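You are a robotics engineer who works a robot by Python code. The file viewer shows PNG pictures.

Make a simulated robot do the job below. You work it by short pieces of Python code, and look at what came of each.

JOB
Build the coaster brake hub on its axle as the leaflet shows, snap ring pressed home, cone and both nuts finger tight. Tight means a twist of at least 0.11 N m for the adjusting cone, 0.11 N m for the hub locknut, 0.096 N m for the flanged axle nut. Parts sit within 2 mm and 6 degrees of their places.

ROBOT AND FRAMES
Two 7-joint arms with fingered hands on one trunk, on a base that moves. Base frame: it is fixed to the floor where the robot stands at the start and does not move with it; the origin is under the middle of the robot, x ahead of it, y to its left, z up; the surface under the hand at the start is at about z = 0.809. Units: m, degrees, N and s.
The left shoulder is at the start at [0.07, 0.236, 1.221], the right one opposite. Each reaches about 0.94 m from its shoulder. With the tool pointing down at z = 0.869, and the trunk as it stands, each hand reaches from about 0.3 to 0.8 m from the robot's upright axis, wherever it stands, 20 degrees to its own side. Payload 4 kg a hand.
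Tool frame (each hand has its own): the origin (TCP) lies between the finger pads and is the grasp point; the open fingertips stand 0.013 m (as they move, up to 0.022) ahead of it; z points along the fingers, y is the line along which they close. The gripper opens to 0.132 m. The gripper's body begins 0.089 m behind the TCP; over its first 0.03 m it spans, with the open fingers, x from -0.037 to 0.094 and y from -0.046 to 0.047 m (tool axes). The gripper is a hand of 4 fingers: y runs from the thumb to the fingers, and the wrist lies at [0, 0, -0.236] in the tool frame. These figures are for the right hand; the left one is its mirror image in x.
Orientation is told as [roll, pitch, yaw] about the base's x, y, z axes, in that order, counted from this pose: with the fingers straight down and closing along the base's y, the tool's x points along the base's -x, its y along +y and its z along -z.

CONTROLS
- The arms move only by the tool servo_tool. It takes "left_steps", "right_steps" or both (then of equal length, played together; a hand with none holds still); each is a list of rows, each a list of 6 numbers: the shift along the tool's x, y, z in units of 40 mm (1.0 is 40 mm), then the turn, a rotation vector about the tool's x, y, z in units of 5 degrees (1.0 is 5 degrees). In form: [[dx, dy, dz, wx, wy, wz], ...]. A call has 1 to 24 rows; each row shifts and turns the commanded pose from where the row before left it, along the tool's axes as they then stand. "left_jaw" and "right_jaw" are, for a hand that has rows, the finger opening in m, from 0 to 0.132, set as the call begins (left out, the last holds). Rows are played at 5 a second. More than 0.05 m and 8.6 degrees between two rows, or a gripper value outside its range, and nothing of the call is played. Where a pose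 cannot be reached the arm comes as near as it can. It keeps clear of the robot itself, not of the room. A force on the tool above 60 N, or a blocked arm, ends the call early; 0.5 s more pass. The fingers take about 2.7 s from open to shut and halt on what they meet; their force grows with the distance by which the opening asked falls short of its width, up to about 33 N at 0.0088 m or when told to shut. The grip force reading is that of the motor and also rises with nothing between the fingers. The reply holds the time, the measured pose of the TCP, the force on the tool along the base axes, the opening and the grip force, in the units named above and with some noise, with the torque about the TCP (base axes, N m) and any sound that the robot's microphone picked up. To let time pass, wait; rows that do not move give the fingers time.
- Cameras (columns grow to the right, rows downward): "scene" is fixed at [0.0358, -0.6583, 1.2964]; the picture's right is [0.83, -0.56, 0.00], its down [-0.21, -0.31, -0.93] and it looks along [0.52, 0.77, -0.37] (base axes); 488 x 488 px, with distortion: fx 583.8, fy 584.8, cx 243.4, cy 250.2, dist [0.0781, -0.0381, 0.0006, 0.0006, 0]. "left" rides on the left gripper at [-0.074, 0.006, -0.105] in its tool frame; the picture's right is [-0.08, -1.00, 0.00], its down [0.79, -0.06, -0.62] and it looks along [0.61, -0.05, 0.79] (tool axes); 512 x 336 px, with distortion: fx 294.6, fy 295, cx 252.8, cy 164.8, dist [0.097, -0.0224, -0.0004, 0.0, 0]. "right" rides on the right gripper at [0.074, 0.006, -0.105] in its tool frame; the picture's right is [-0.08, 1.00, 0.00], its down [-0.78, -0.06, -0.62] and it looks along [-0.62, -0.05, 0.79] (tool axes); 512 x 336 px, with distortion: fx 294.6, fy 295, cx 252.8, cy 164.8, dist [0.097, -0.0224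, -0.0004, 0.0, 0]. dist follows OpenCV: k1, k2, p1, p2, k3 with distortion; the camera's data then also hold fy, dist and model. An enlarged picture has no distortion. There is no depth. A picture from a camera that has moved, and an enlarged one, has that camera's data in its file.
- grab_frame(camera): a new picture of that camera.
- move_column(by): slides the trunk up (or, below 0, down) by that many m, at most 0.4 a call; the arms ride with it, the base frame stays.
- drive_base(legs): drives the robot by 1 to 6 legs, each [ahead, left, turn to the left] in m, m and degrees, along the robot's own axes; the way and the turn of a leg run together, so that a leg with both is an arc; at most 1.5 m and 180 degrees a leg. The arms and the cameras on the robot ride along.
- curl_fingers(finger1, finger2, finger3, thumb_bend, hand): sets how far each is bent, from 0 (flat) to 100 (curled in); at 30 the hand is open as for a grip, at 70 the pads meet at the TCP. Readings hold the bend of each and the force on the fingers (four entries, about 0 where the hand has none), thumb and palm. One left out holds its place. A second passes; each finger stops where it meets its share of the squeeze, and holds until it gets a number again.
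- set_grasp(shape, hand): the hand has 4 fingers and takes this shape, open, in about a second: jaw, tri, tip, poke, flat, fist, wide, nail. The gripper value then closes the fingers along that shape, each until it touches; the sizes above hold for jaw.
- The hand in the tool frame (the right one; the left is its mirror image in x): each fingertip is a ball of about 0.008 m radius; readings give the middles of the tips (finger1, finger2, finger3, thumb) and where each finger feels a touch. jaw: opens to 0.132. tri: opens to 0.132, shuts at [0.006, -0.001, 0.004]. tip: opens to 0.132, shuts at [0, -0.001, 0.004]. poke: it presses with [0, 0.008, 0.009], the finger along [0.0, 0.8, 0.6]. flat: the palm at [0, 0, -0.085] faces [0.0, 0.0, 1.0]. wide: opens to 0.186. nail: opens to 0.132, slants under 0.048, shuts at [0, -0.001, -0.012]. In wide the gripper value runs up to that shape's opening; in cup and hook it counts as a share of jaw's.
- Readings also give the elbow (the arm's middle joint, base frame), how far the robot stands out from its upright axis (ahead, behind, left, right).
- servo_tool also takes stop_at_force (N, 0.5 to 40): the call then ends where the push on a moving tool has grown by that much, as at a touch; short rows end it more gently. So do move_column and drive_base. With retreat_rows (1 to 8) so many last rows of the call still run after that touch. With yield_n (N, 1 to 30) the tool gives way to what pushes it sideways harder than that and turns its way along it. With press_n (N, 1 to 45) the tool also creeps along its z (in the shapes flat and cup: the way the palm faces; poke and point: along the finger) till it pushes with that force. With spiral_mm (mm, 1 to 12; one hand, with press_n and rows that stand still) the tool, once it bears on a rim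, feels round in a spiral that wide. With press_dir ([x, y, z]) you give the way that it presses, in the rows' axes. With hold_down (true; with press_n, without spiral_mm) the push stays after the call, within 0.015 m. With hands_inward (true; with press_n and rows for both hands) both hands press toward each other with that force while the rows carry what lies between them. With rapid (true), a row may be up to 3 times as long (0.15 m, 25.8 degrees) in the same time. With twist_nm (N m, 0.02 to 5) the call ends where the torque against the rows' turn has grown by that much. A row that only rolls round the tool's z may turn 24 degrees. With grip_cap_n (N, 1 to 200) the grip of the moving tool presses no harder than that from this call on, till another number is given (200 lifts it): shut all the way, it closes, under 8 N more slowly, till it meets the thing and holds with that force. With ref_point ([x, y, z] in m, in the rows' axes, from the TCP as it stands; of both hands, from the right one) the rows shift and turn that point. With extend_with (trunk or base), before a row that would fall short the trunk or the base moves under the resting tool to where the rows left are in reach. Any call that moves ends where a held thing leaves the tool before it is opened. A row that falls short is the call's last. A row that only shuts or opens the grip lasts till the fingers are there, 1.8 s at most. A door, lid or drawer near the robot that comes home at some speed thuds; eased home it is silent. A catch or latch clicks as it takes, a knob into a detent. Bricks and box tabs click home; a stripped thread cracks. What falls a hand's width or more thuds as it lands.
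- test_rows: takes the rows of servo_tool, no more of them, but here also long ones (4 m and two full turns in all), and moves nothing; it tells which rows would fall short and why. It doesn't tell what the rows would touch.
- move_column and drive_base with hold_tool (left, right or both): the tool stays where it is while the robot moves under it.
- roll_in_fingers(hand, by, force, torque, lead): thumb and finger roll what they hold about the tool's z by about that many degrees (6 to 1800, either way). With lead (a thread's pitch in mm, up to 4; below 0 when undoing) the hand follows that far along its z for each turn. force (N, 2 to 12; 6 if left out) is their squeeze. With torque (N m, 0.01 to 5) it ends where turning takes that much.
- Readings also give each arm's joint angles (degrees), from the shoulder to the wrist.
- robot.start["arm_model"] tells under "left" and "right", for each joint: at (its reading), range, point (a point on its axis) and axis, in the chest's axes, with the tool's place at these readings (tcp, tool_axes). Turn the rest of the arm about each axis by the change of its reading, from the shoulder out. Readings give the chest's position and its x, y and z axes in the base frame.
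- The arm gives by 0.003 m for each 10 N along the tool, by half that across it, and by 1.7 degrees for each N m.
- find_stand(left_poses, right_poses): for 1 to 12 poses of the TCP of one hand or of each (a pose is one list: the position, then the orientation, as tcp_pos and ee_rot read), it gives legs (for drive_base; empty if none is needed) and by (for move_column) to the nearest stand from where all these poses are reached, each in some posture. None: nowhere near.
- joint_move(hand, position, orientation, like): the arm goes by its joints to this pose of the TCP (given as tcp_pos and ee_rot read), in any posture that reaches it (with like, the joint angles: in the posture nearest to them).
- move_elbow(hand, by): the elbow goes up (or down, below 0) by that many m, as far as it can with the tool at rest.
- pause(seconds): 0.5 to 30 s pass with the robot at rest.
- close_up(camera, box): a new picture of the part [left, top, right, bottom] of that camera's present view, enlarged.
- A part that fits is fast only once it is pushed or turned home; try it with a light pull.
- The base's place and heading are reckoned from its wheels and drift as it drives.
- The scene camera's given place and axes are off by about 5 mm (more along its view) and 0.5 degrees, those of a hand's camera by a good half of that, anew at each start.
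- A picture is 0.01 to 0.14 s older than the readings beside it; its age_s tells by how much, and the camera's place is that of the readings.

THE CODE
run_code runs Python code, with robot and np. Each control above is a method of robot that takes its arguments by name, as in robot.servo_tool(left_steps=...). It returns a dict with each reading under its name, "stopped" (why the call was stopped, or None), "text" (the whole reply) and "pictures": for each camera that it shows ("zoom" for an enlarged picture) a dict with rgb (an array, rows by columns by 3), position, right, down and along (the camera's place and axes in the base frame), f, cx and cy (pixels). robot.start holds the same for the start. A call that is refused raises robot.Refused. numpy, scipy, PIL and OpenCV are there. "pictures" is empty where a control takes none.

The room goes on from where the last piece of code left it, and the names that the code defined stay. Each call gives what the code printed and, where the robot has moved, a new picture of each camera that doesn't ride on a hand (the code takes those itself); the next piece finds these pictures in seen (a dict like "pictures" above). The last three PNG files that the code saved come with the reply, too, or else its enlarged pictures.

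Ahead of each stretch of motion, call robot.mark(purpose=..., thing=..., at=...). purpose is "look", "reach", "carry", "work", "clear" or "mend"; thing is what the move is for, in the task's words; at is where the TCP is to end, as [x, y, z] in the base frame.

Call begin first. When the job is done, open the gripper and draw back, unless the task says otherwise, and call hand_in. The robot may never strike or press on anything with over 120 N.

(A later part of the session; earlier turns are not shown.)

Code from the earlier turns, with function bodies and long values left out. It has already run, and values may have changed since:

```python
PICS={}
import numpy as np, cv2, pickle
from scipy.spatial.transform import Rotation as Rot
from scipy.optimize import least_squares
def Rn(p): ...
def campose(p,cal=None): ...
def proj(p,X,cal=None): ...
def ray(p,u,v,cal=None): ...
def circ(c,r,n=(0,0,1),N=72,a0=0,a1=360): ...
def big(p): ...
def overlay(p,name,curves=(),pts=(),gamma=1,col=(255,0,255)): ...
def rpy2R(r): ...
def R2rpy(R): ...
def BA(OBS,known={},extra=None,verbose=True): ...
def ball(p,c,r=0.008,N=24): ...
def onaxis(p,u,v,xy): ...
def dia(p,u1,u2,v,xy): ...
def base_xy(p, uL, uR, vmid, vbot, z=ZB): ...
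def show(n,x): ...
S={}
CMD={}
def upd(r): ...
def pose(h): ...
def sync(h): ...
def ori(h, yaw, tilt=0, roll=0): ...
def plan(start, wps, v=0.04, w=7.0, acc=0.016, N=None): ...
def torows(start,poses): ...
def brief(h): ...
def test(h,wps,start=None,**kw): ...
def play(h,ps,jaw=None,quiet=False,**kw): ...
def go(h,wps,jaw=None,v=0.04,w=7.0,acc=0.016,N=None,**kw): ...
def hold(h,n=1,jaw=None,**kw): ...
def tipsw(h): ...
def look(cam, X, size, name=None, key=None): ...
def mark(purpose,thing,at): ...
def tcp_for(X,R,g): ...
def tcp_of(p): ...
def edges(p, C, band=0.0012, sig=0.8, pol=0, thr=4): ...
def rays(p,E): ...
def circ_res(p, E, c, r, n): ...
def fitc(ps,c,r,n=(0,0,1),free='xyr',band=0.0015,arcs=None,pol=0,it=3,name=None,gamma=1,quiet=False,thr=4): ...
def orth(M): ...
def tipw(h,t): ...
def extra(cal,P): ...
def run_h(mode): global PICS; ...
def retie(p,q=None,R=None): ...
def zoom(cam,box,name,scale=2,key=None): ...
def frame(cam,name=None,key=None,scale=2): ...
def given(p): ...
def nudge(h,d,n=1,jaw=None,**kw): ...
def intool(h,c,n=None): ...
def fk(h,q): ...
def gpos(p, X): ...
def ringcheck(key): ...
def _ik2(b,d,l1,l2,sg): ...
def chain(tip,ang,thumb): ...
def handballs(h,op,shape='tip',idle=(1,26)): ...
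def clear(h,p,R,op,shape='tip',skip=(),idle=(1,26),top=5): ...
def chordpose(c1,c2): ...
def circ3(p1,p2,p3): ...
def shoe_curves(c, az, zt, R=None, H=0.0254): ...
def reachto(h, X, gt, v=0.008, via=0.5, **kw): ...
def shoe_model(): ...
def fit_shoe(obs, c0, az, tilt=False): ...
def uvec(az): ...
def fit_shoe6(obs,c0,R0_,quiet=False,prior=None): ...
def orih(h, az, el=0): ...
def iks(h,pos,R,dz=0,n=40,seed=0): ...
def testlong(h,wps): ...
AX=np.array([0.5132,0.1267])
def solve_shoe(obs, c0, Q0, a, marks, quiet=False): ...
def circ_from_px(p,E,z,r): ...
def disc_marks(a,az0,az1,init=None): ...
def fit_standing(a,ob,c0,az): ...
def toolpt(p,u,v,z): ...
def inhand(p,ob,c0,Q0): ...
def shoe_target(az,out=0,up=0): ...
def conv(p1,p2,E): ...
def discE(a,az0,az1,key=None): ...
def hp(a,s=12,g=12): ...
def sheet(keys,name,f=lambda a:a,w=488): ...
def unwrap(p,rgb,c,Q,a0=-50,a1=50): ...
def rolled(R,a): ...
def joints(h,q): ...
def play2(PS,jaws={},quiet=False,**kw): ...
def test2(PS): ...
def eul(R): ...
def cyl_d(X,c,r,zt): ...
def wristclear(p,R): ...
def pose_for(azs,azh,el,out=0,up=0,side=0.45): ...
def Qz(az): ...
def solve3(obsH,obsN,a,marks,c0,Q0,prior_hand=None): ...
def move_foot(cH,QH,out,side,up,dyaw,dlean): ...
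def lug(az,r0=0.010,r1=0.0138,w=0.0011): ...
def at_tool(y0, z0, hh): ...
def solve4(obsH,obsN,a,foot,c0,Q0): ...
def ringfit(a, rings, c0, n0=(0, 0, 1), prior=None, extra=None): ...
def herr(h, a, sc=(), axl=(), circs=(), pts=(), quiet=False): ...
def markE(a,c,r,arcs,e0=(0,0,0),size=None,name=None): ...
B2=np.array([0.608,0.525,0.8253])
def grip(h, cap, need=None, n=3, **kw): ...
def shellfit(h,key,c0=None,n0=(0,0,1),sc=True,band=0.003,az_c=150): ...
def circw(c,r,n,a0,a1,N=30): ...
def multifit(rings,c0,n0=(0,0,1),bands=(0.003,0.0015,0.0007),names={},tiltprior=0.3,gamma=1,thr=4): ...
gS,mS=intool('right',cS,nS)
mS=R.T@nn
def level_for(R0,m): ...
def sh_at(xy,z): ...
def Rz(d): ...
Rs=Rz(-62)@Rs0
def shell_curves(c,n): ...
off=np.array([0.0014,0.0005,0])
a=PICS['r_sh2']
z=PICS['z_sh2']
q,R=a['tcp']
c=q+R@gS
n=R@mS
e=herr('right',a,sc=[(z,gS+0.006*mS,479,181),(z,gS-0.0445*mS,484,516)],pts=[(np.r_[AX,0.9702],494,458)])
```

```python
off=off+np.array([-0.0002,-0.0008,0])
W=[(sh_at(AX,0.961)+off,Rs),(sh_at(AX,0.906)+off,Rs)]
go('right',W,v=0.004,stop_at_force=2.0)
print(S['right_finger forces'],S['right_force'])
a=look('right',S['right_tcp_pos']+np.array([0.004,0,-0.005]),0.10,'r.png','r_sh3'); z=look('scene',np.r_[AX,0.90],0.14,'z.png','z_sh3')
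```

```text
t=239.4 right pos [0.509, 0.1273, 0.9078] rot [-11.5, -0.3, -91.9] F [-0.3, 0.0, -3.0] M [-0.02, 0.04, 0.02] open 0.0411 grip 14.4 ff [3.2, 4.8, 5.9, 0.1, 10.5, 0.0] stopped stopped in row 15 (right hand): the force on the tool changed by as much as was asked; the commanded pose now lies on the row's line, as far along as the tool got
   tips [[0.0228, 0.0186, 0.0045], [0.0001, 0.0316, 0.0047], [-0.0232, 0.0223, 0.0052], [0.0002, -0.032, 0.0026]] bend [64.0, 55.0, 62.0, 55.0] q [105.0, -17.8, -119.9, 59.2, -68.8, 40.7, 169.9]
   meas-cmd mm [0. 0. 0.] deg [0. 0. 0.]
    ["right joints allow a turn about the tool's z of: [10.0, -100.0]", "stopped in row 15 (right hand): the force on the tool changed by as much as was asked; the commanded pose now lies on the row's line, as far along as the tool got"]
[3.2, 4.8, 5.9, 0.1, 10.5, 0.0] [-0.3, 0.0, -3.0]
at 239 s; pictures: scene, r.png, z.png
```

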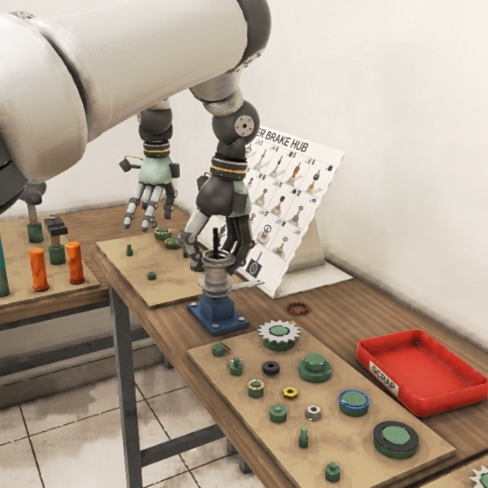

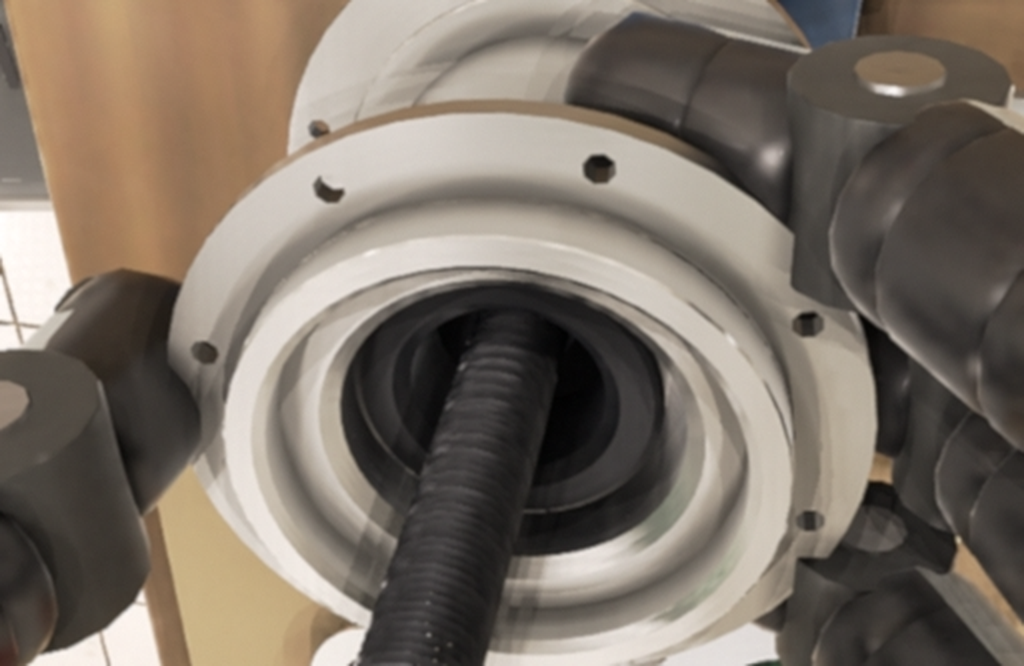

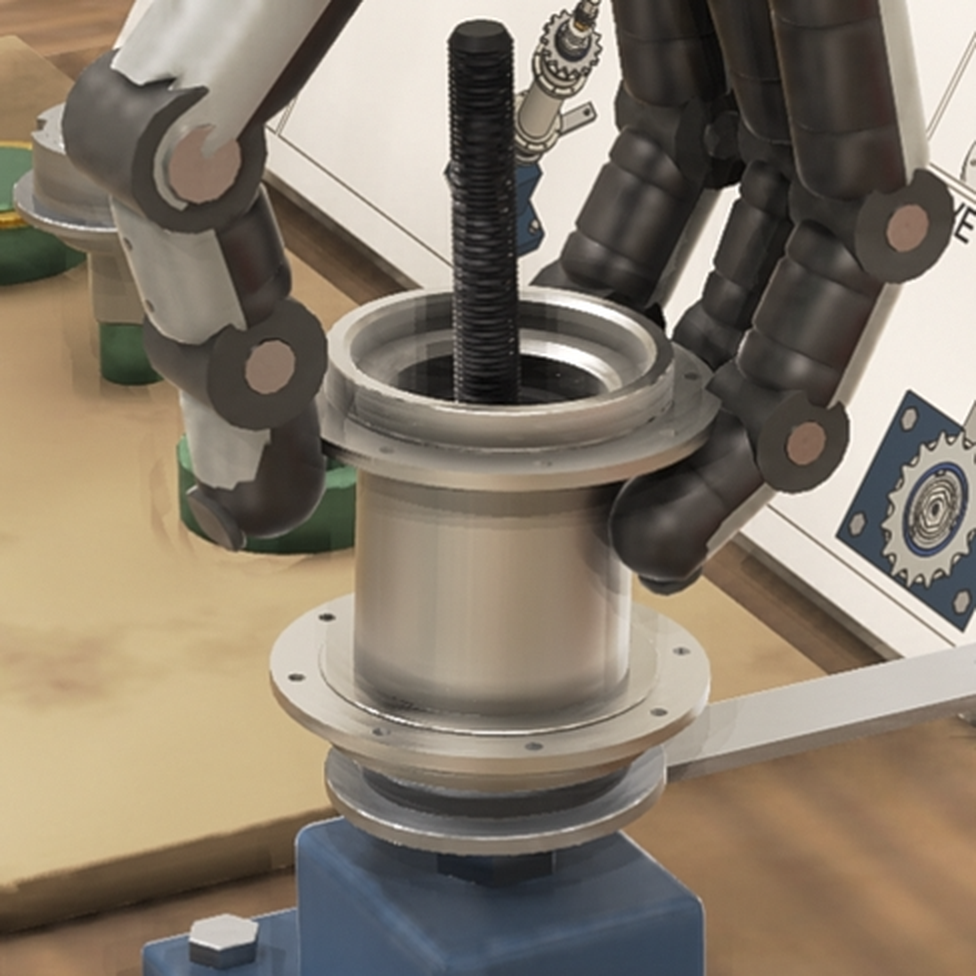

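```python
a=PICS['r_sh3']; z=PICS['z_sh3']
z2=look('scene',np.r_[AX,0.866],0.075,'z.png','z_sh3b')
q,R=a['tcp']; c=q+R@gS+np.array([0.001,-0.001,0.0012]); n=np.array([0.04,-0.03,1.0])
c,n=multifit([(z,0.0249,-0.006,[(0,360)]),(z,0.032,0.0445,[(150,200),(290,340)]),(z,0.032,0.0,[(210,280)]),(a,0.032,0.0,[(30,160)]),(a,0.0249,-0.006,[(30,330)])],c,n,bands=(0.0015,0.001,0.0006),names={'o1.png':z,'o2.png':a})
print('top off',(c[:2]-AX)*1000,'bottom',(c-n*0.052-np.r_[AX,0])*1000)
```

```text
centre [0.5148 0.1254 0.9149] n [ 0.026 -0.057  0.998] tilt 3.6 pts [18, 40, 30, 28, 21] med 0.12
top off [ 1.5687 -1.3496] bottom [  0.226    1.6035 862.9799]
at 239 s; pictures: z.png, o1.png, o2.png
```

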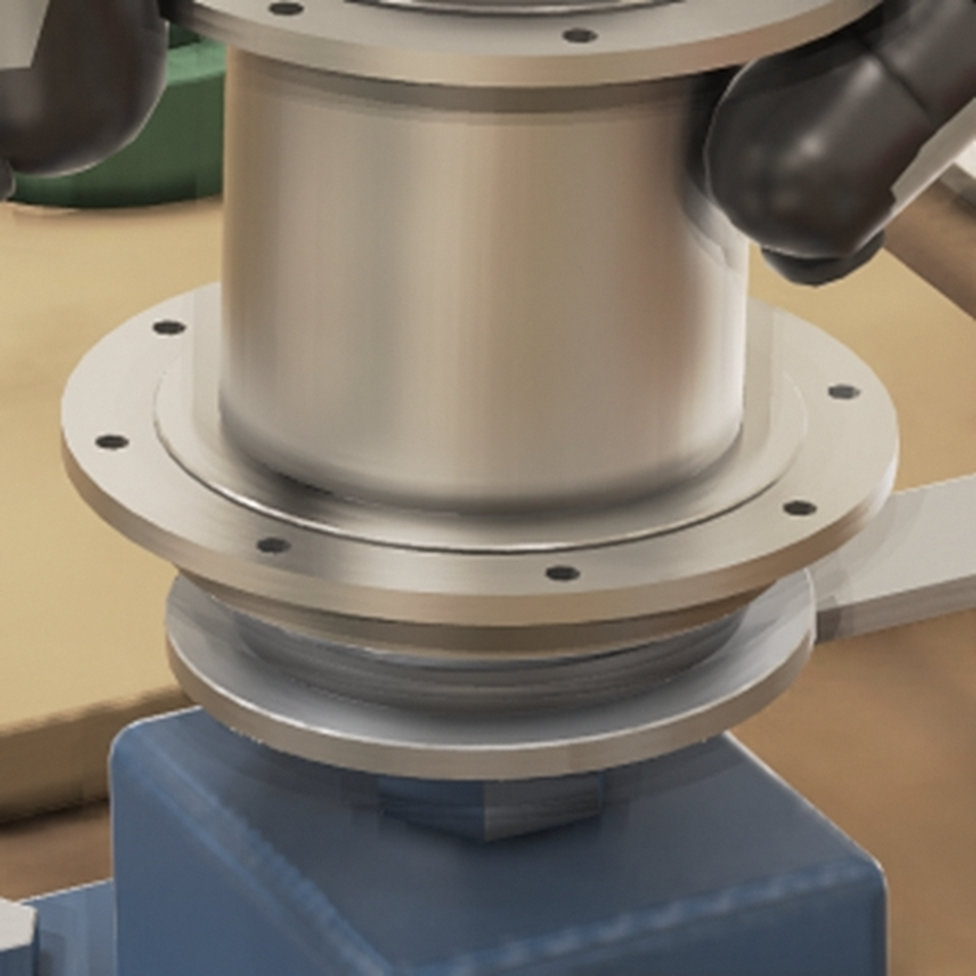

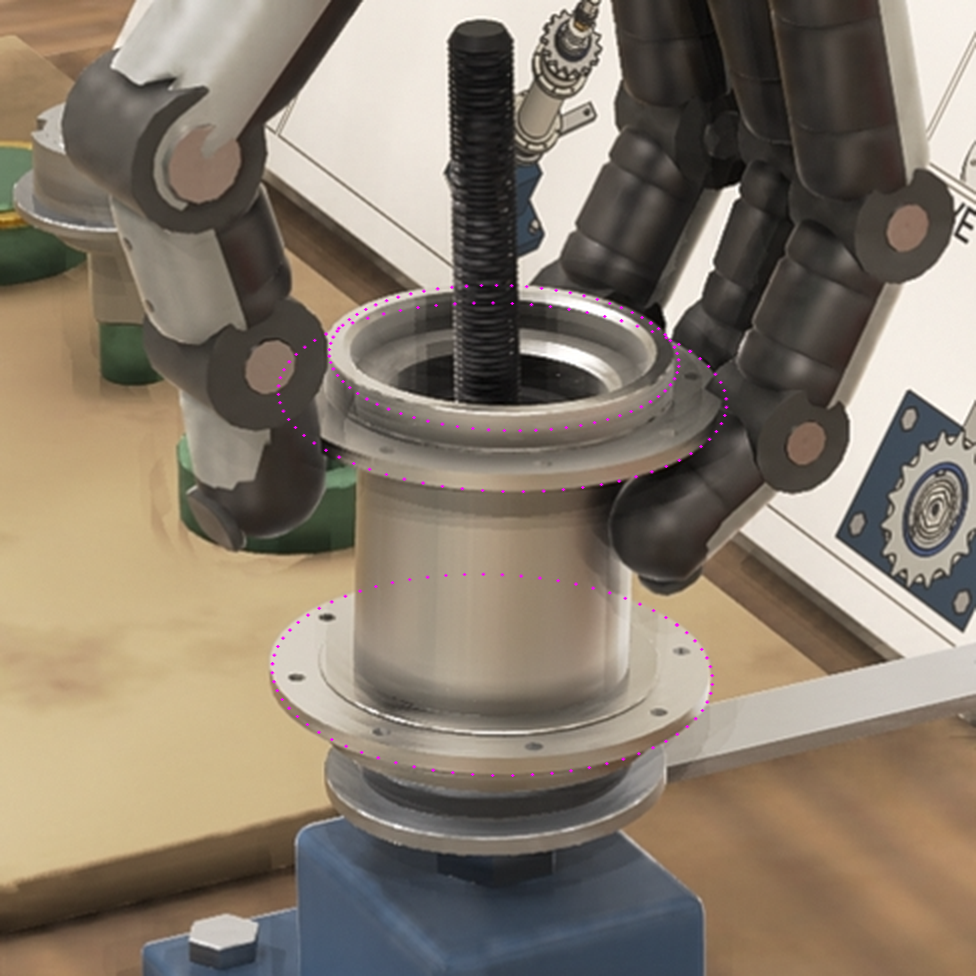

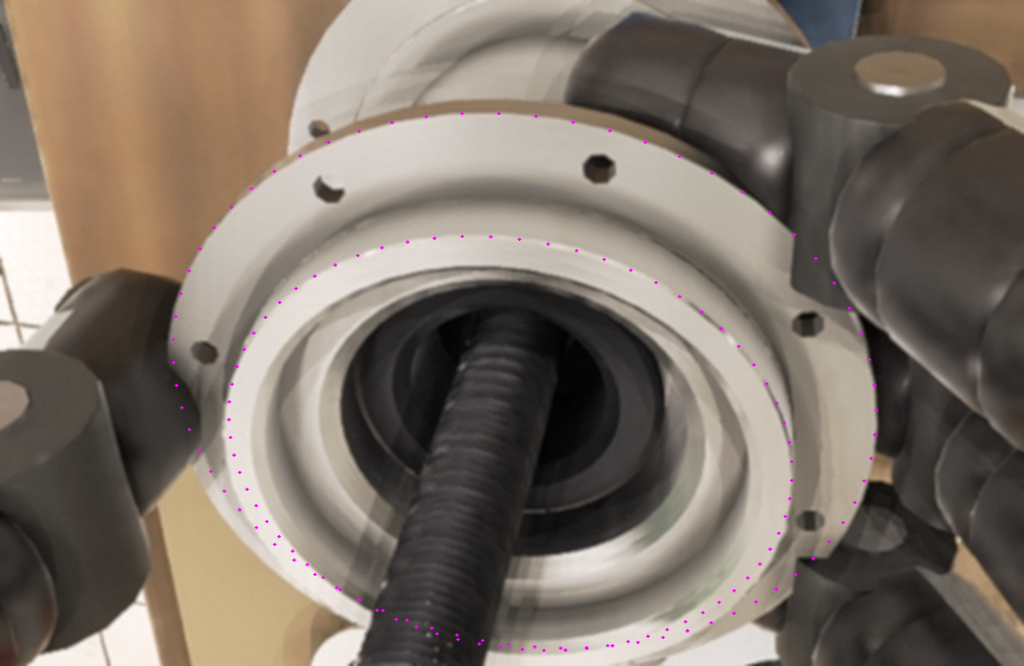

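```python
def basis(n):
    e1=np.array([1.,0,0])-n*n[0]; e1/=np.linalg.norm(e1); return e1,np.cross(n,e1)
def holefit(obs,c0,fix=None,hand=None,axl=()):
    # obs: (pic, level 0 top/1 bottom, u, v)
    c0=np.array(c0)
    def un(x):
        n=np.array([x[3],x[4],1.]); n/=np.linalg.norm(n); rh,sp=(x[7]/1000,x[8]/1000) if fix is None else fix
        return c0+x[:3]/1000,n,x[5],x[6],rh,sp
    def f(x):
        c,n,p0,p1,rh,sp=un(x); e1,e2=basis(n); r=[]
        if hand is not None: hand['dp']=np.r_[0,0,0,x[9:12]/1000]
        for p,l,u,v in obs:
            an=np.radians((p0,p1)[l]+45*np.arange(8)); X=c-n*sp*l+rh*(np.outer(np.cos(an),e1)+np.outer(np.sin(an),e2))
            d=np.array([proj(p,Y) for Y in X])-[u,v]; k=np.argmin((d**2).sum(1)); r.append(d[k]*np.linalg.norm(X[k]-p['position'])/(p['f']*p['scale'])*1000)
        for u,v in axl:
            o,d=ray(hand,u,v); m=np.array([-d[1],d[0]])/np.linalg.norm(d[:2]); r.append([1000*m@(AX-o[:2])])
        r.append(x[9:12]*0.05); r.append(x[:3]*0.02); r.append((x[7:9]-[28.5,42.5])*0.01); return np.concatenate(r)
    best=None
    for p0 in (0,15,30):
        for p1 in (0,15,30):
            s=least_squares(f,np.r_[0,0,0,0,0,p0,p1,28.5,42.5,0,0,0])
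            if best is None or s.cost<best.cost: best=s
    f(best.x); c,n,p0,p1,rh,sp=un(best.x)
    print('c',c.round(4),'n',n.round(3),'ph',round(p0,1),round(p1,1),'rh,sp',round(rh*1000,2),round(sp*1000,2),'hand',best.x[9:].round(1),'rms',np.sqrt(np.mean(best.fun**2)).round(2))
    print(' top off',((c[:2]-AX)*1000).round(1),'bottom',((c-n*0.052-np.r_[AX,0])*1000).round(1)); return c,n,rh,sp
a2=PICS['r_sh2']; zz=PICS['z_sh2']
ob=[(zz,1,319,465),(zz,1,287,523),(zz,1,371,571),(zz,1,527,580),(zz,1,655,544),(zz,1,679,485),(zz,0,361,281),(zz,0,518,288),(zz,0,675,201)]+[(a2,0,211,323),(a2,0,333,165),(a2,0,597,153),(a2,0,801,315),(a2,0,801,513)]
r2=holefit(ob,np.r_[AX,0.965],hand=a2,axl=[(494,458),(515,380),(535,300)])
ob=[(z2,1,169,328),(z2,1,112,442),(z2,1,273,545),(z2,1,562,573),(z2,1,799,508),(z2,1,843,392),(z2,0,286,9),(z2,0,580,36),(z,0,692,377)]+[(a,0,204,352),(a,0,329,189),(a,0,599,169),(a,0,808,324),(a,0,809,521),(a,1,318,129)]
r3=holefit(ob,np.r_[AX,0.915],hand=a,axl=[(428,655),(469,500),(504,370)])
```

```text
c [0.5142 0.1293 0.965 ] n [-0.003  0.     1.   ] ph 24.9 25.1 rh,sp 28.63 43.4 hand [ 0.3  2.7 -0.9] rms 0.09
 top off [1.  2.6] bottom [  1.1   2.6 913. ]
c [0.5154 0.1275 0.9149] n [ 0.047 -0.011  0.999] ph 25.6 25.7 rh,sp 28.56 43.27 hand [ 0.6  2.2 -1.5] rms 0.08
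 top off [2.2 0.8] bottom [ -0.2   1.4 863. ]
at 239 s; pictures: none, as the robot has not moved
```

```python
c,n=r3[:2]
p0,R0=CMD['right']; foot=p0+R0@gS-np.array([0.0016,0,0.051])
ax=np.cross(n,[0,0,1]); Q=Rot.from_rotvec(ax*0.9).as_matrix()
p1=foot+Q@(p0-foot)+np.array([0.0003,-0.0003,0]); R1=Q@R0
print((p1-p0)*1000)
play('right',[((p0+p1)/2,Rot.from_rotvec(ax*0.45).as_matrix()@R0),(p1,R1)]+[(p1-[0,0,0.0015*k],R1) for k in range(1,5)],stop_at_force=4.0)
print(S['right_finger forces'],S['right_force'])
a=look('right',S['right_tcp_pos']+np.array([0.004,0,-0.005]),0.10,'r.png','r_sh4'); z=look('scene',np.r_[AX,0.89],0.10,'z.png','z_sh4')
```

```text
[-1.5823  0.1602 -0.197 ]
t=241.4 right pos [0.5085, 0.1274, 0.904] rot [-9.1, -0.8, -92.3] F [2.6, -1.2, -2.9] M [0.0, -0.03, -0.01] open 0.0401 grip 14.3 ff [2.4, 5.8, 6.2, 0.0, 9.3, 0.0] stopped stopped in row 6 (right hand): the force on the tool changed by as much as was asked; the commanded pose now lies on the row's line, as far along as the tool got
   tips [[0.0228, 0.0186, 0.0045], [0.0004, 0.0325, 0.0044], [-0.0232, 0.0223, 0.0052], [-0.0006, -0.0303, 0.0029]] bend [64.0, 56.0, 62.0, 56.0] q [104.1, -17.0, -117.0, 60.9, -70.9, 35.3, 170.9]
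   meas-cmd mm [0. 0. 0.] deg [0. 0. 0.]
    ["right joints allow a turn about the tool's z of: [10.0, -110.0]", "stopped in row 6 (right hand): the force on the tool changed by as much as was asked; the commanded pose now lies on the row's line, as far along as the tool got"]
[2.4, 5.8, 6.2, 0.0, 9.3, 0.0] [2.6, -1.2, -2.9]
at 241 s; pictures: scene, r.png, z.png
```

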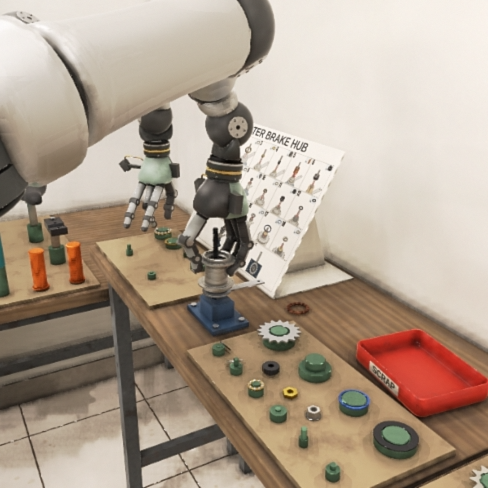

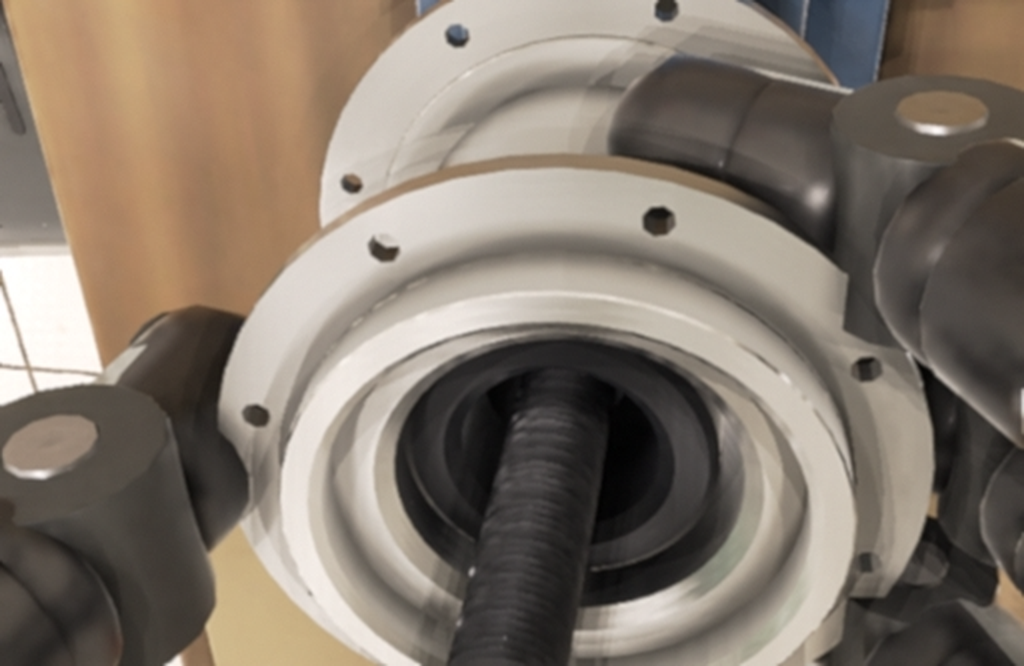

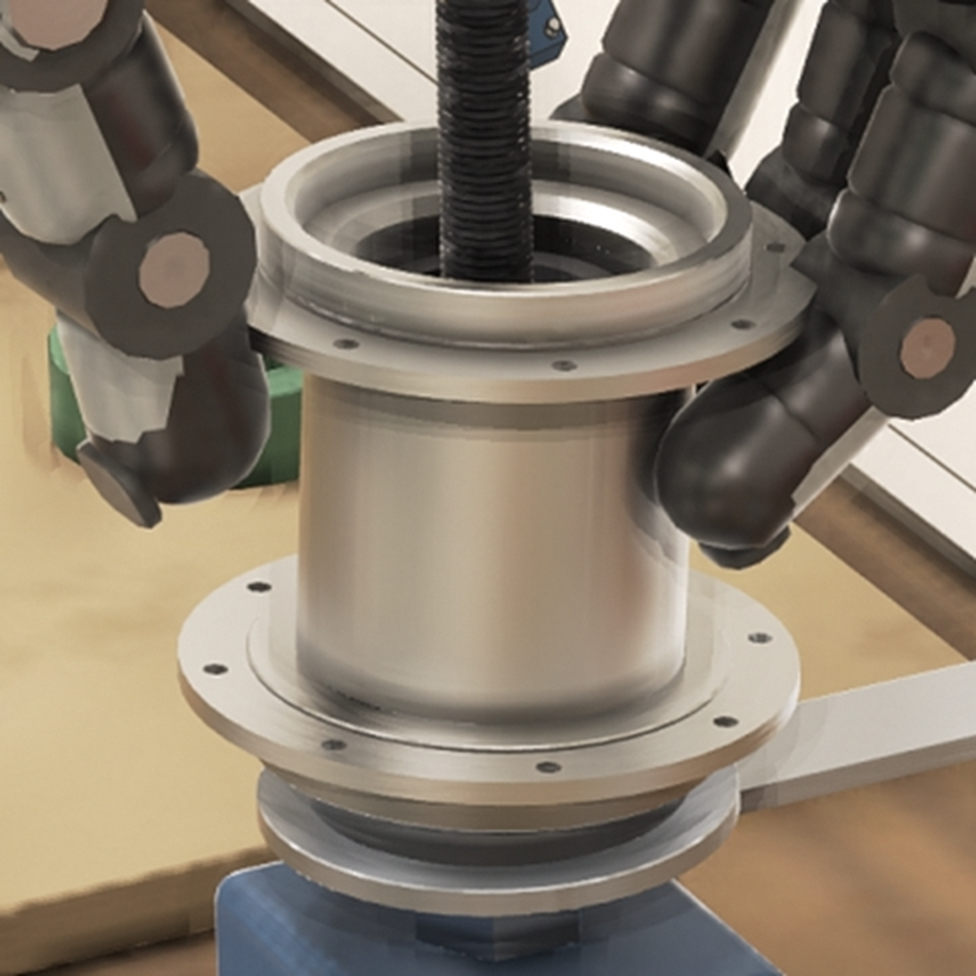

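```python
mark('clear','hub shell',CMD['right'][0]+[0,0,0.09])
hold('right',3,jaw=0.088)
print(S['right_finger forces'],S['right_force'],S.get('heard'))
a=look('right',S['right_tcp_pos']+np.array([0.004,0,0.002]),0.10,'r.png','r_sh5'); z=look('scene',np.r_[AX,0.89],0.10,'z.png','z_sh5')
```

```text
t=243.5 right pos [0.5077, 0.1273, 0.9036] rot [-9.3, -0.8, -92.3] F [-0.3, 0.4, -0.3] M [-0.03, 0.0, 0.0] open 0.0881 grip 0.2 ff [0.0, 0.1, 0.0, 0.1, 0.1, 0.1] stopped None
   tips [[0.0227, 0.0513, 0.0047], [-0.0001, 0.0533, 0.0051], [-0.0227, 0.0509, 0.0053], [0.0009, -0.0529, 0.0034]] bend [44.0, 43.0, 44.0, 43.0] q [104.1, -16.9, -116.9, 61.0, -70.9, 35.3, 170.9]
   meas-cmd mm [-0.8 -0.1 -0.4] deg [ 0.01  0.2  -0.  ]
    ["right joints allow a turn about the tool's z of: [10.0, -110.0]"]
[0.0, 0.1, 0.0, 0.1, 0.1, 0.1] [-0.3, 0.4, -0.3] thud
at 244 s; pictures: scene, r.png, z.png
```

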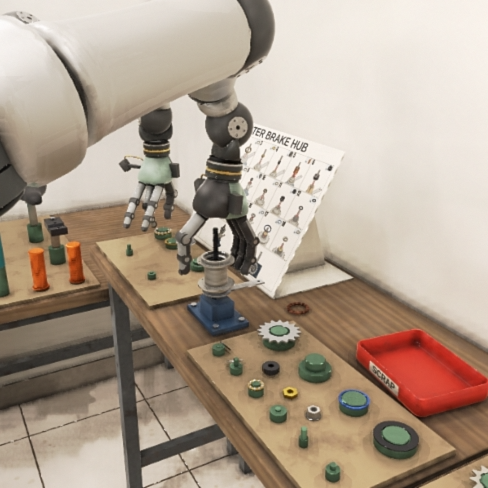

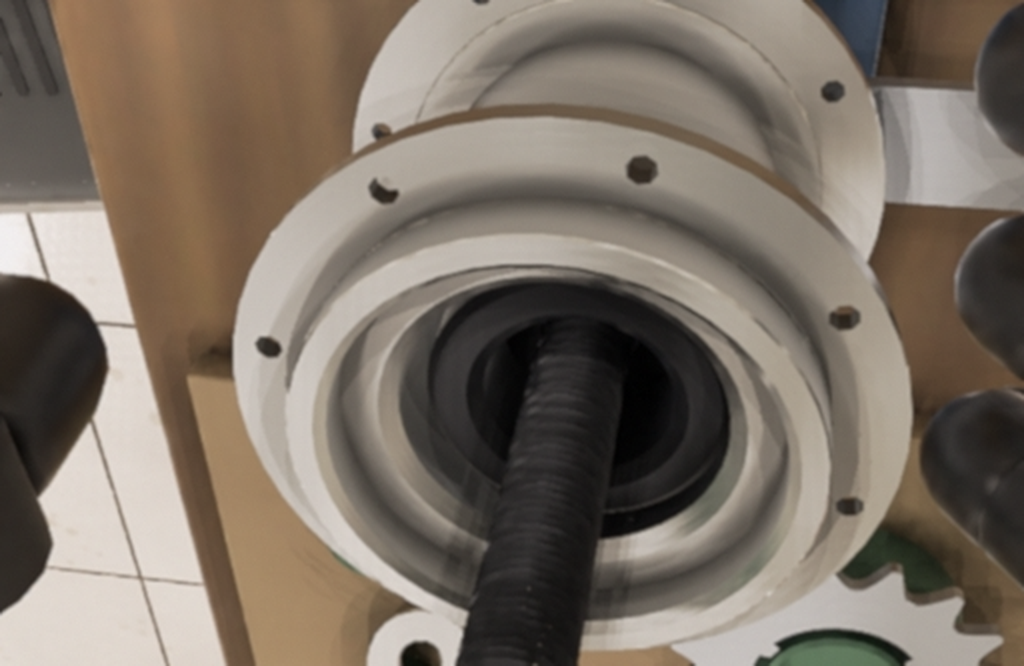

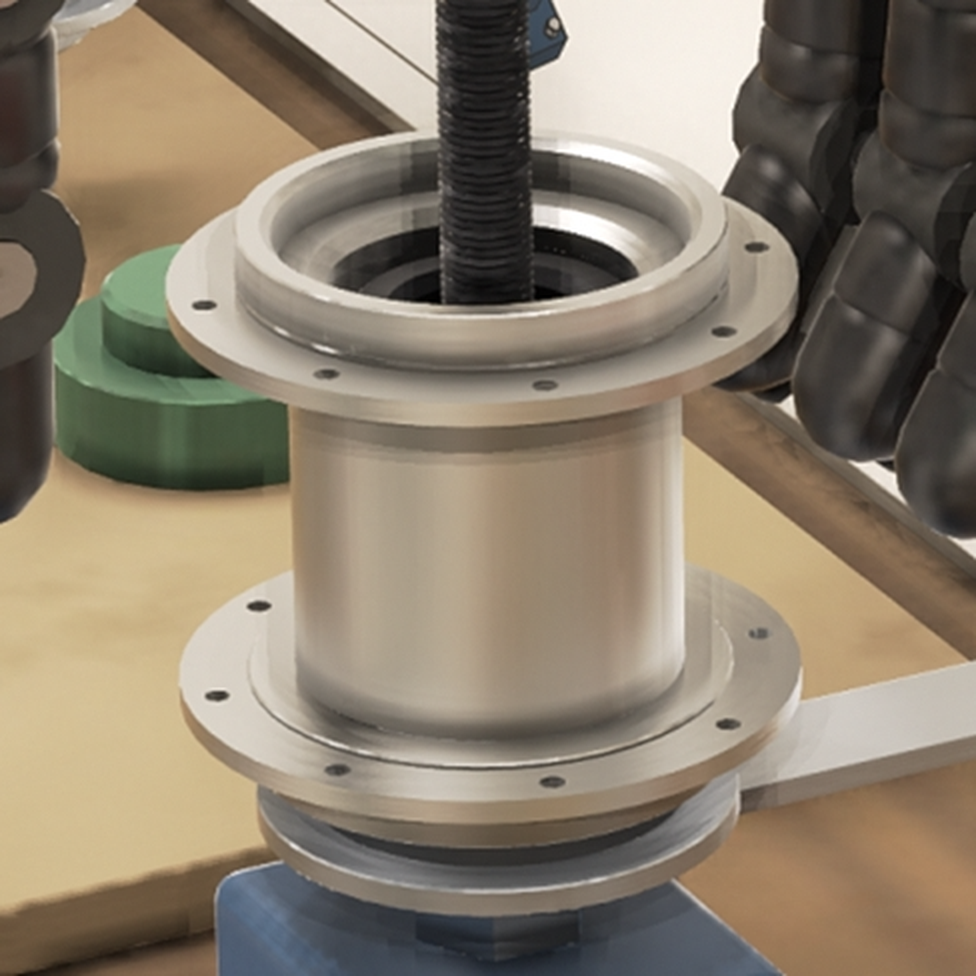

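```python
S.pop('heard',None)
a=PICS['r_sh5']; z=PICS['z_sh5']
ob=[(z,1,259,606),(z,1,217,695),(z,1,337,770),(z,1,552,782),(z,1,728,724),(z,1,759,633),(z,0,204,305),(z,0,326,374),(z,0,544,386),(z,0,724,332),(z,0,757,247)]+[(a,0,268,346),(a,0,384,189),(a,0,642,170),(a,0,845,318),(a,0,849,506),(a,1,832,91),(a,1,382,132)]
r5=holefit(ob,np.r_[AX,0.913],hand=a,axl=[(519,660),(551,500),(576,380)])
c,n=r5[:2]
overlay(z,'o1.png',shell_curves(c,n)+[circw(np.r_[AX,0.8563],0.0248,(0,0,1),0,360,72)],pts=[np.r_[AX,0.92],np.r_[AX,0.93]])
print([k for k in PICS])
```

```text
c [0.513  0.1276 0.9151] n [-0.072 -0.074  0.995] ph 22.1 23.8 rh,sp 27.46 47.97 hand [-3.5  8.  -4.1] rms 1.4
 top off [-0.2  0.9] bottom [  3.6   4.7 863.4]
['sA', 'sB', 'sC', 'sD', 'sE', 'lA', 'lB', 'rA', 'rB', 'rC', 's1', 's2', 's3', 'lC', 'lD', 'sH', 'sH1', 'sH2', 's4', 's5', 's6', 'r1', 'l1', 'r2', 'f1', 'f1s', 'f1z', 'fa', 'fb', 'ft', 'f2s', 'sb1', 'g1', 'g1s', 'g2', 'g2s', 'h1', 'h1s', 'h2', 'h2s', 'h3', 'h3s', 'w1', 'w1s', 'w2', 'w2s', 'w3', 'w3s', 'w4', 'w4s', 'w5', 'w5s', 'k1', 'p1', 'p1s', 'p2', 'p2s', 'p3', 'p3s', 'p4', 'p4s', 'p5', 'p5s', 'p6', 'p6s', 'a1', 'a1s', 'a2', 'a2s', 'a3', 'a3s', 'a4', 'a4s', 'm1s', 'm1', 'm2', 'm2s', 'm3', 'm3s', 'm4', 'm4s', 'm5', 'm5s', 'm6', 'm6s', 'm7', 'm7s', 'm8', 'm8s', 'b1', 'b1s', 'b2', 'b2s', 'b3', 'b4', 'b5', 'b5s', 'b5d', 'b6', 'b6s', 'b7', 'b7s', 'b8', 'b8s', 'c1', 'c1s', 'c2', 'c2s', 'c3', 'c4', 'c5', 'c5s', 'c6', 'c6s', 'c7', 'c7s', 's_now', 'z_now', 'r_now', 'l_now', 'zr_now', 'rr_l', 'rr_s', 'd1', 'd1s', 'd2', 'd2s', 'd3', 'd4', 'd4s', 'd5', 'd6', 'd6s', 'd7', 'd7s', 'd8s', 'd8', 'd9', 'd10', 'd10s', 'e1', 'e1s', 'cl1', 'e2', 'e2s', 'e3', 'e4', 'e4s', 'wrist', 'shs', 'e5', 'e5s', 'e5d', 'e6', 'e6s', 'e6d', 'e6f', 'e7', 'e7s', 'e7d', 'e8', 'e8s', 'e9', 'e9s',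 'e9d', 'e10', 'e10s', 'e10d', 'e11', 'e11s', 'e11d', 'e12', 'e12s', 'e12d', 'e13', 'e13s', 'e13d', 'e14', 'e14s', 'e14d', 'e15', 'e15s', 'cl2', 'cl3', 'cl3s', 'shoes_done', 'cl4', 'cl4s', 'cl5', 'cl5s', 'cl5d', 'cl6', 'cl6s', 'cl7', 'cl7s', 'cl8', 'cl8s', 'cl9s', 'cl10s', 'sh1', 'sh2', 'sh2s', 'rb1', 'sh3', 'sh4', 'sh4s', 'sh3s', 'sh5', 'sh6', 'sh6s', 'sh7', 'sh7s', 's_sh0', 'r_sh0', 'r_sh1', 'z_sh1', 'r_sh2', 'z_sh2', 'r_sh3', 'z_sh3', 'z_sh3b', 'r_sh4', 'z_sh4', 'r_sh5', 'z_sh5']
at 244 s; pictures: o1.png
```

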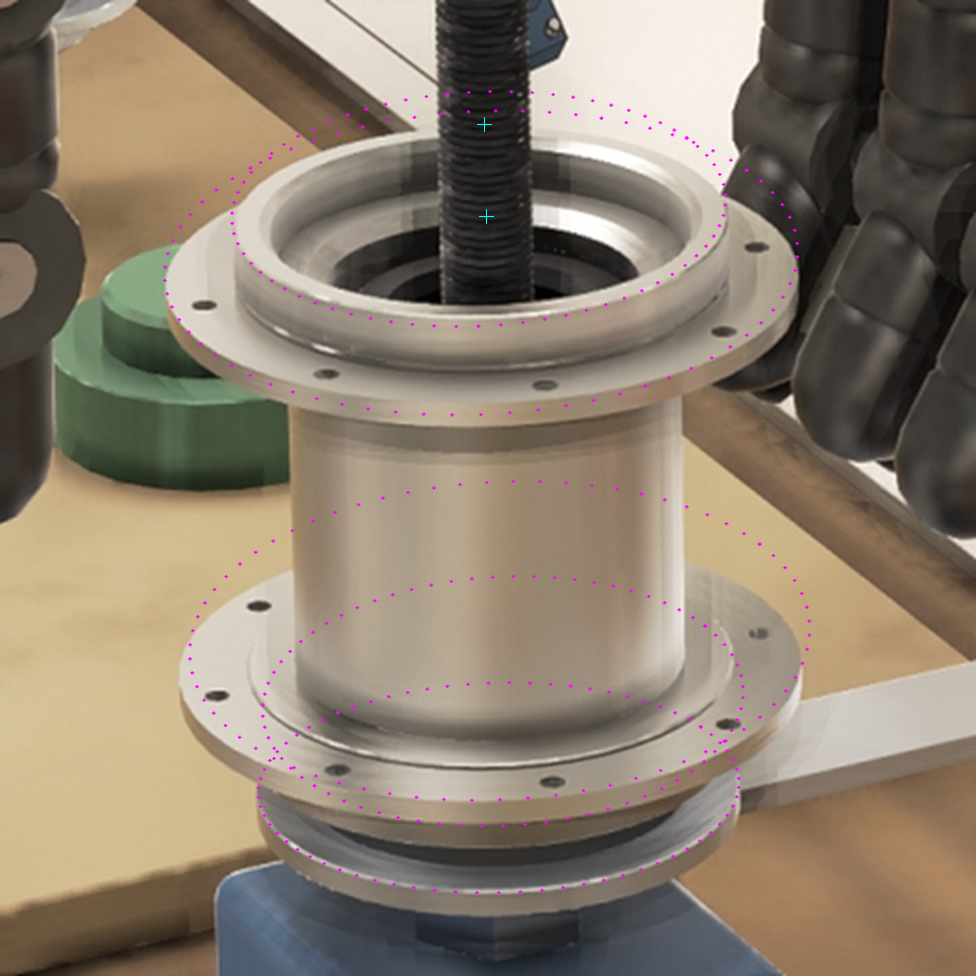

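```python
r5=holefit(ob[:-2],np.r_[AX,0.913],fix=(0.0286,0.0433),hand=a,axl=[(519,660),(551,500),(576,380)])
r5b=holefit(ob[:11],np.r_[AX,0.913],fix=(0.0286,0.0433))
c,n=r5[:2]
overlay(z,'o1.png',shell_curves(c,n)+[circw(np.r_[AX,0.8563],0.0248,(0,0,1),0,360,72)],pts=[np.r_[AX,0.92],np.r_[AX,0.93]])
overlay(a,'o2.png',shell_curves(c,n),pts=[np.r_[AX,0.92],np.r_[AX,0.93]])
```

```text
c [0.5131 0.1271 0.9133] n [0.012 0.007 1.   ] ph 24.3 25.9 rh,sp 28.6 43.3 hand [ 4.4  5.8 -0.4] rms 0.43
 top off [-0.1  0.4] bottom [ -0.7   0.  861.3]
c [0.5126 0.1268 0.9135] n [ 0.    -0.001  1.   ] ph 25.8 25.9 rh,sp 28.6 43.3 hand [0. 0. 0.] rms 0.04
 top off [-0.6  0.1] bottom [ -0.6   0.1 861.5]
at 244 s; pictures: o1.png, o2.png
```

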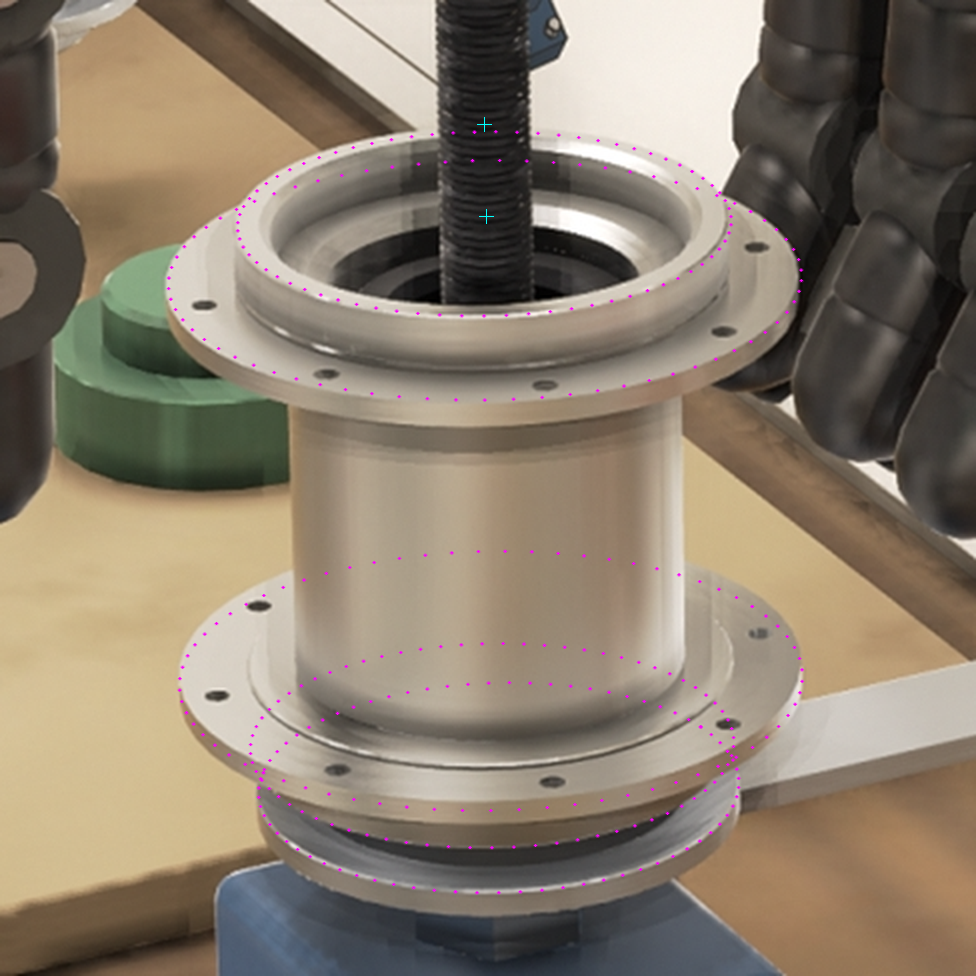

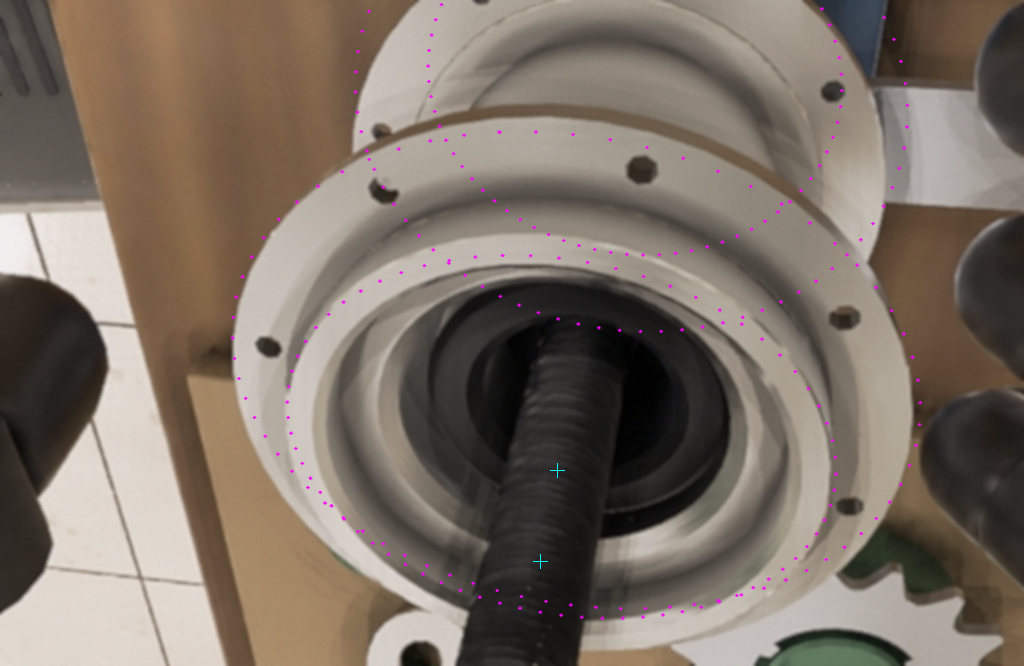

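```python
c,n=r5b[:2]; a['dp']=np.zeros(6)
overlay(a,'o2.png',shell_curves(c,n),pts=[np.r_[AX,0.92],np.r_[AX,0.93]]+[c+0.0286*np.r_[uvec(25.8+45*k)[:2],0] for k in range(8)])
print(a['tcp'][0],eul(a['tcp'][1]),a['f'],a['cx'],a['cy'],a['position'],a['along'])
b=PICS['r_sh4']; print(b['tcp'][0],eul(b['tcp'][1]),b['f'],b['cx'],b['cy'],b['position'],b['along'])
```

```text
[0.5077 0.1273 0.9036] [-10.3778  -9.567  175.6381] 634.5 263.7 203.7 [0.5955 0.0957 0.9921] [-0.7192  0.2432 -0.6509]
[0.5085 0.1274 0.904 ] [-10.3851  -9.3671 175.6421] 660.4 258.7 229.5 [0.596  0.0958 0.9928] [-0.7169  0.243  -0.6534]
at 244 s; pictures: o2.png
```

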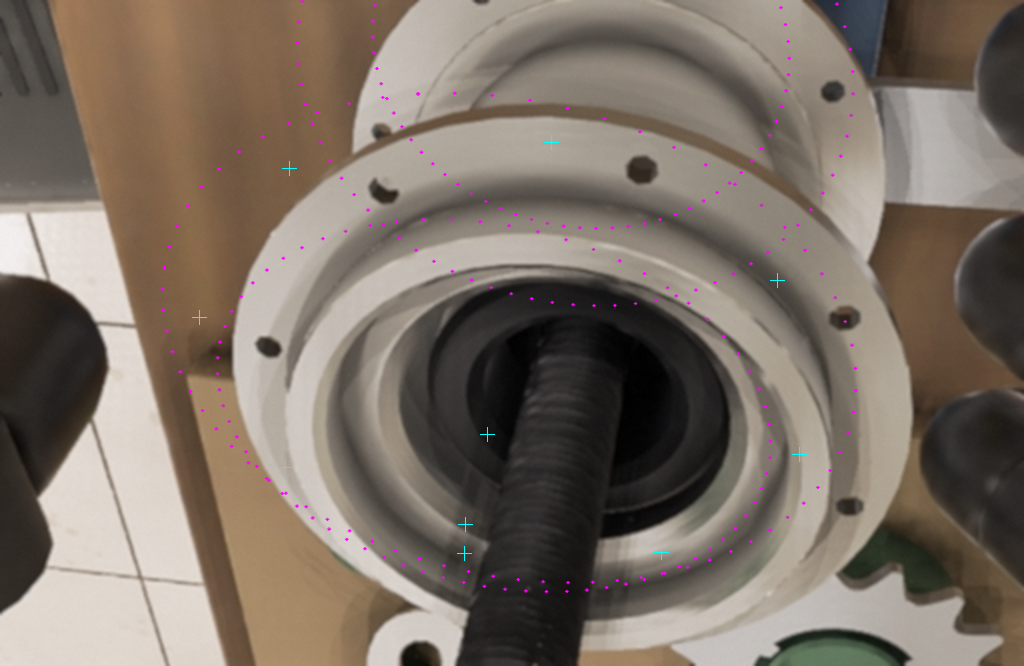

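```python
import types,builtins
def gl(f):
    s=set(); 
    def rec(co):
        s.update(co.co_names)
        for k in co.co_consts:
            if isinstance(k,types.CodeType): rec(k)
    rec(f.__code__); return s
G=globals(); used={}
import dis
def gl2(f):
    s=set()
    def rec(co):
        for i in dis.get_instructions(co):
            if i.opname=='LOAD_GLOBAL': s.add(i.argval)
        for k in co.co_consts:
            if isinstance(k,types.CodeType): rec(k)
    rec(f.__code__); return s
for k,f in list(G.items()):
    if isinstance(f,types.FunctionType) and f.__globals__ is G:
        for nme in gl2(f):
            if nme in G and not isinstance(G[nme],(types.FunctionType,types.ModuleType,type)): used.setdefault(nme,[]).append(k)
for k,v in used.items(): print(k,v[:8])
R0=np.diag([-1.,1,-1]); print(eul(pose('right')[1]),eul(CMD['right'][1]),eul(CMD['left'][1]),eul(pose('left')[1]))
```

```text
robot ['zoom', 'test', 'play', 'frame', 'mark', 'testlong', 'play2', 'test2']
PICS ['zoom', 'BA', 'frame', 'run_h', 'sheet']
CAL ['campose', 'BA']
R0 ['rpy2R', 'R2rpy', 'ori']
stp ['tipw', 'run_h']
S ['upd', 'pose', 'brief', 'tipsw', 'iks', 'grip']
LOG ['upd']
CMD ['sync', 'brief', 'test', 'play', 'go', 'hold', 'nudge', 'reachto']
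MOUNT ['tcp_of', 'run_h', 'retie']
OBS ['run_h']
tl ['run_h']
st ['run_h']
AM ['fk', 'iks', 'joints']
gB ['ringcheck']
h ['ringcheck', 'fit_standing', 'move_foot']
AX ['ringcheck', 'shoe_target', 'circ_from_px', 'lug', 'disc_marks', 'discE', 'pose_for', 'solve3']
OBST ['clear']
SHP ['fit_shoe', 'fit_shoe6', 'solve_shoe', 'solve3', 'solve4']
gSh ['shoe_target']
ZL ['shoe_target', 'lug', 'pose_for', 'solve3', 'move_foot', 'at_tool', 'solve4']
QSh ['shoe_target']
gS ['T', 'sh_at']
R ['T']
RB ['wristclear']
GR ['pose_for']
gR ['pose_for']
NB ['solve3']
xs ['move_foot']
Rn_ ['at_tool']
NFIX ['solve4']
Rs ['sh_at']
[ -9.3  -0.8 -92.3] [-10.3851  -9.3671 175.6421] [  0.   0. 122.] [  0.2  -0.3 121.6]
at 244 s; pictures: none, as the robot has not moved
```

```python
sync('right'); print(CMD['right'][0],eul(CMD['right'][1]))
RIM=0.9195
l=frame('left','l.png','rb2'); lz=look('left',B2,0.07,'lz.png','rb2z'); sz=look('scene',B2,0.10,'z.png','rb2s')
print(B2, S['left_fingertips'])
```

```text
[0.5077 0.1273 0.9036] [ -9.3  -0.8 -92.3]
[0.608  0.525  0.8253] [[-0.022, 0.1017, -0.0121], [-0.0004, 0.0304, 0.0056], [0.0225, 0.1014, -0.0121], [-0.0004, -0.0306, 0.0043]]
at 244 s; pictures: l.png, lz.png, z.png
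```

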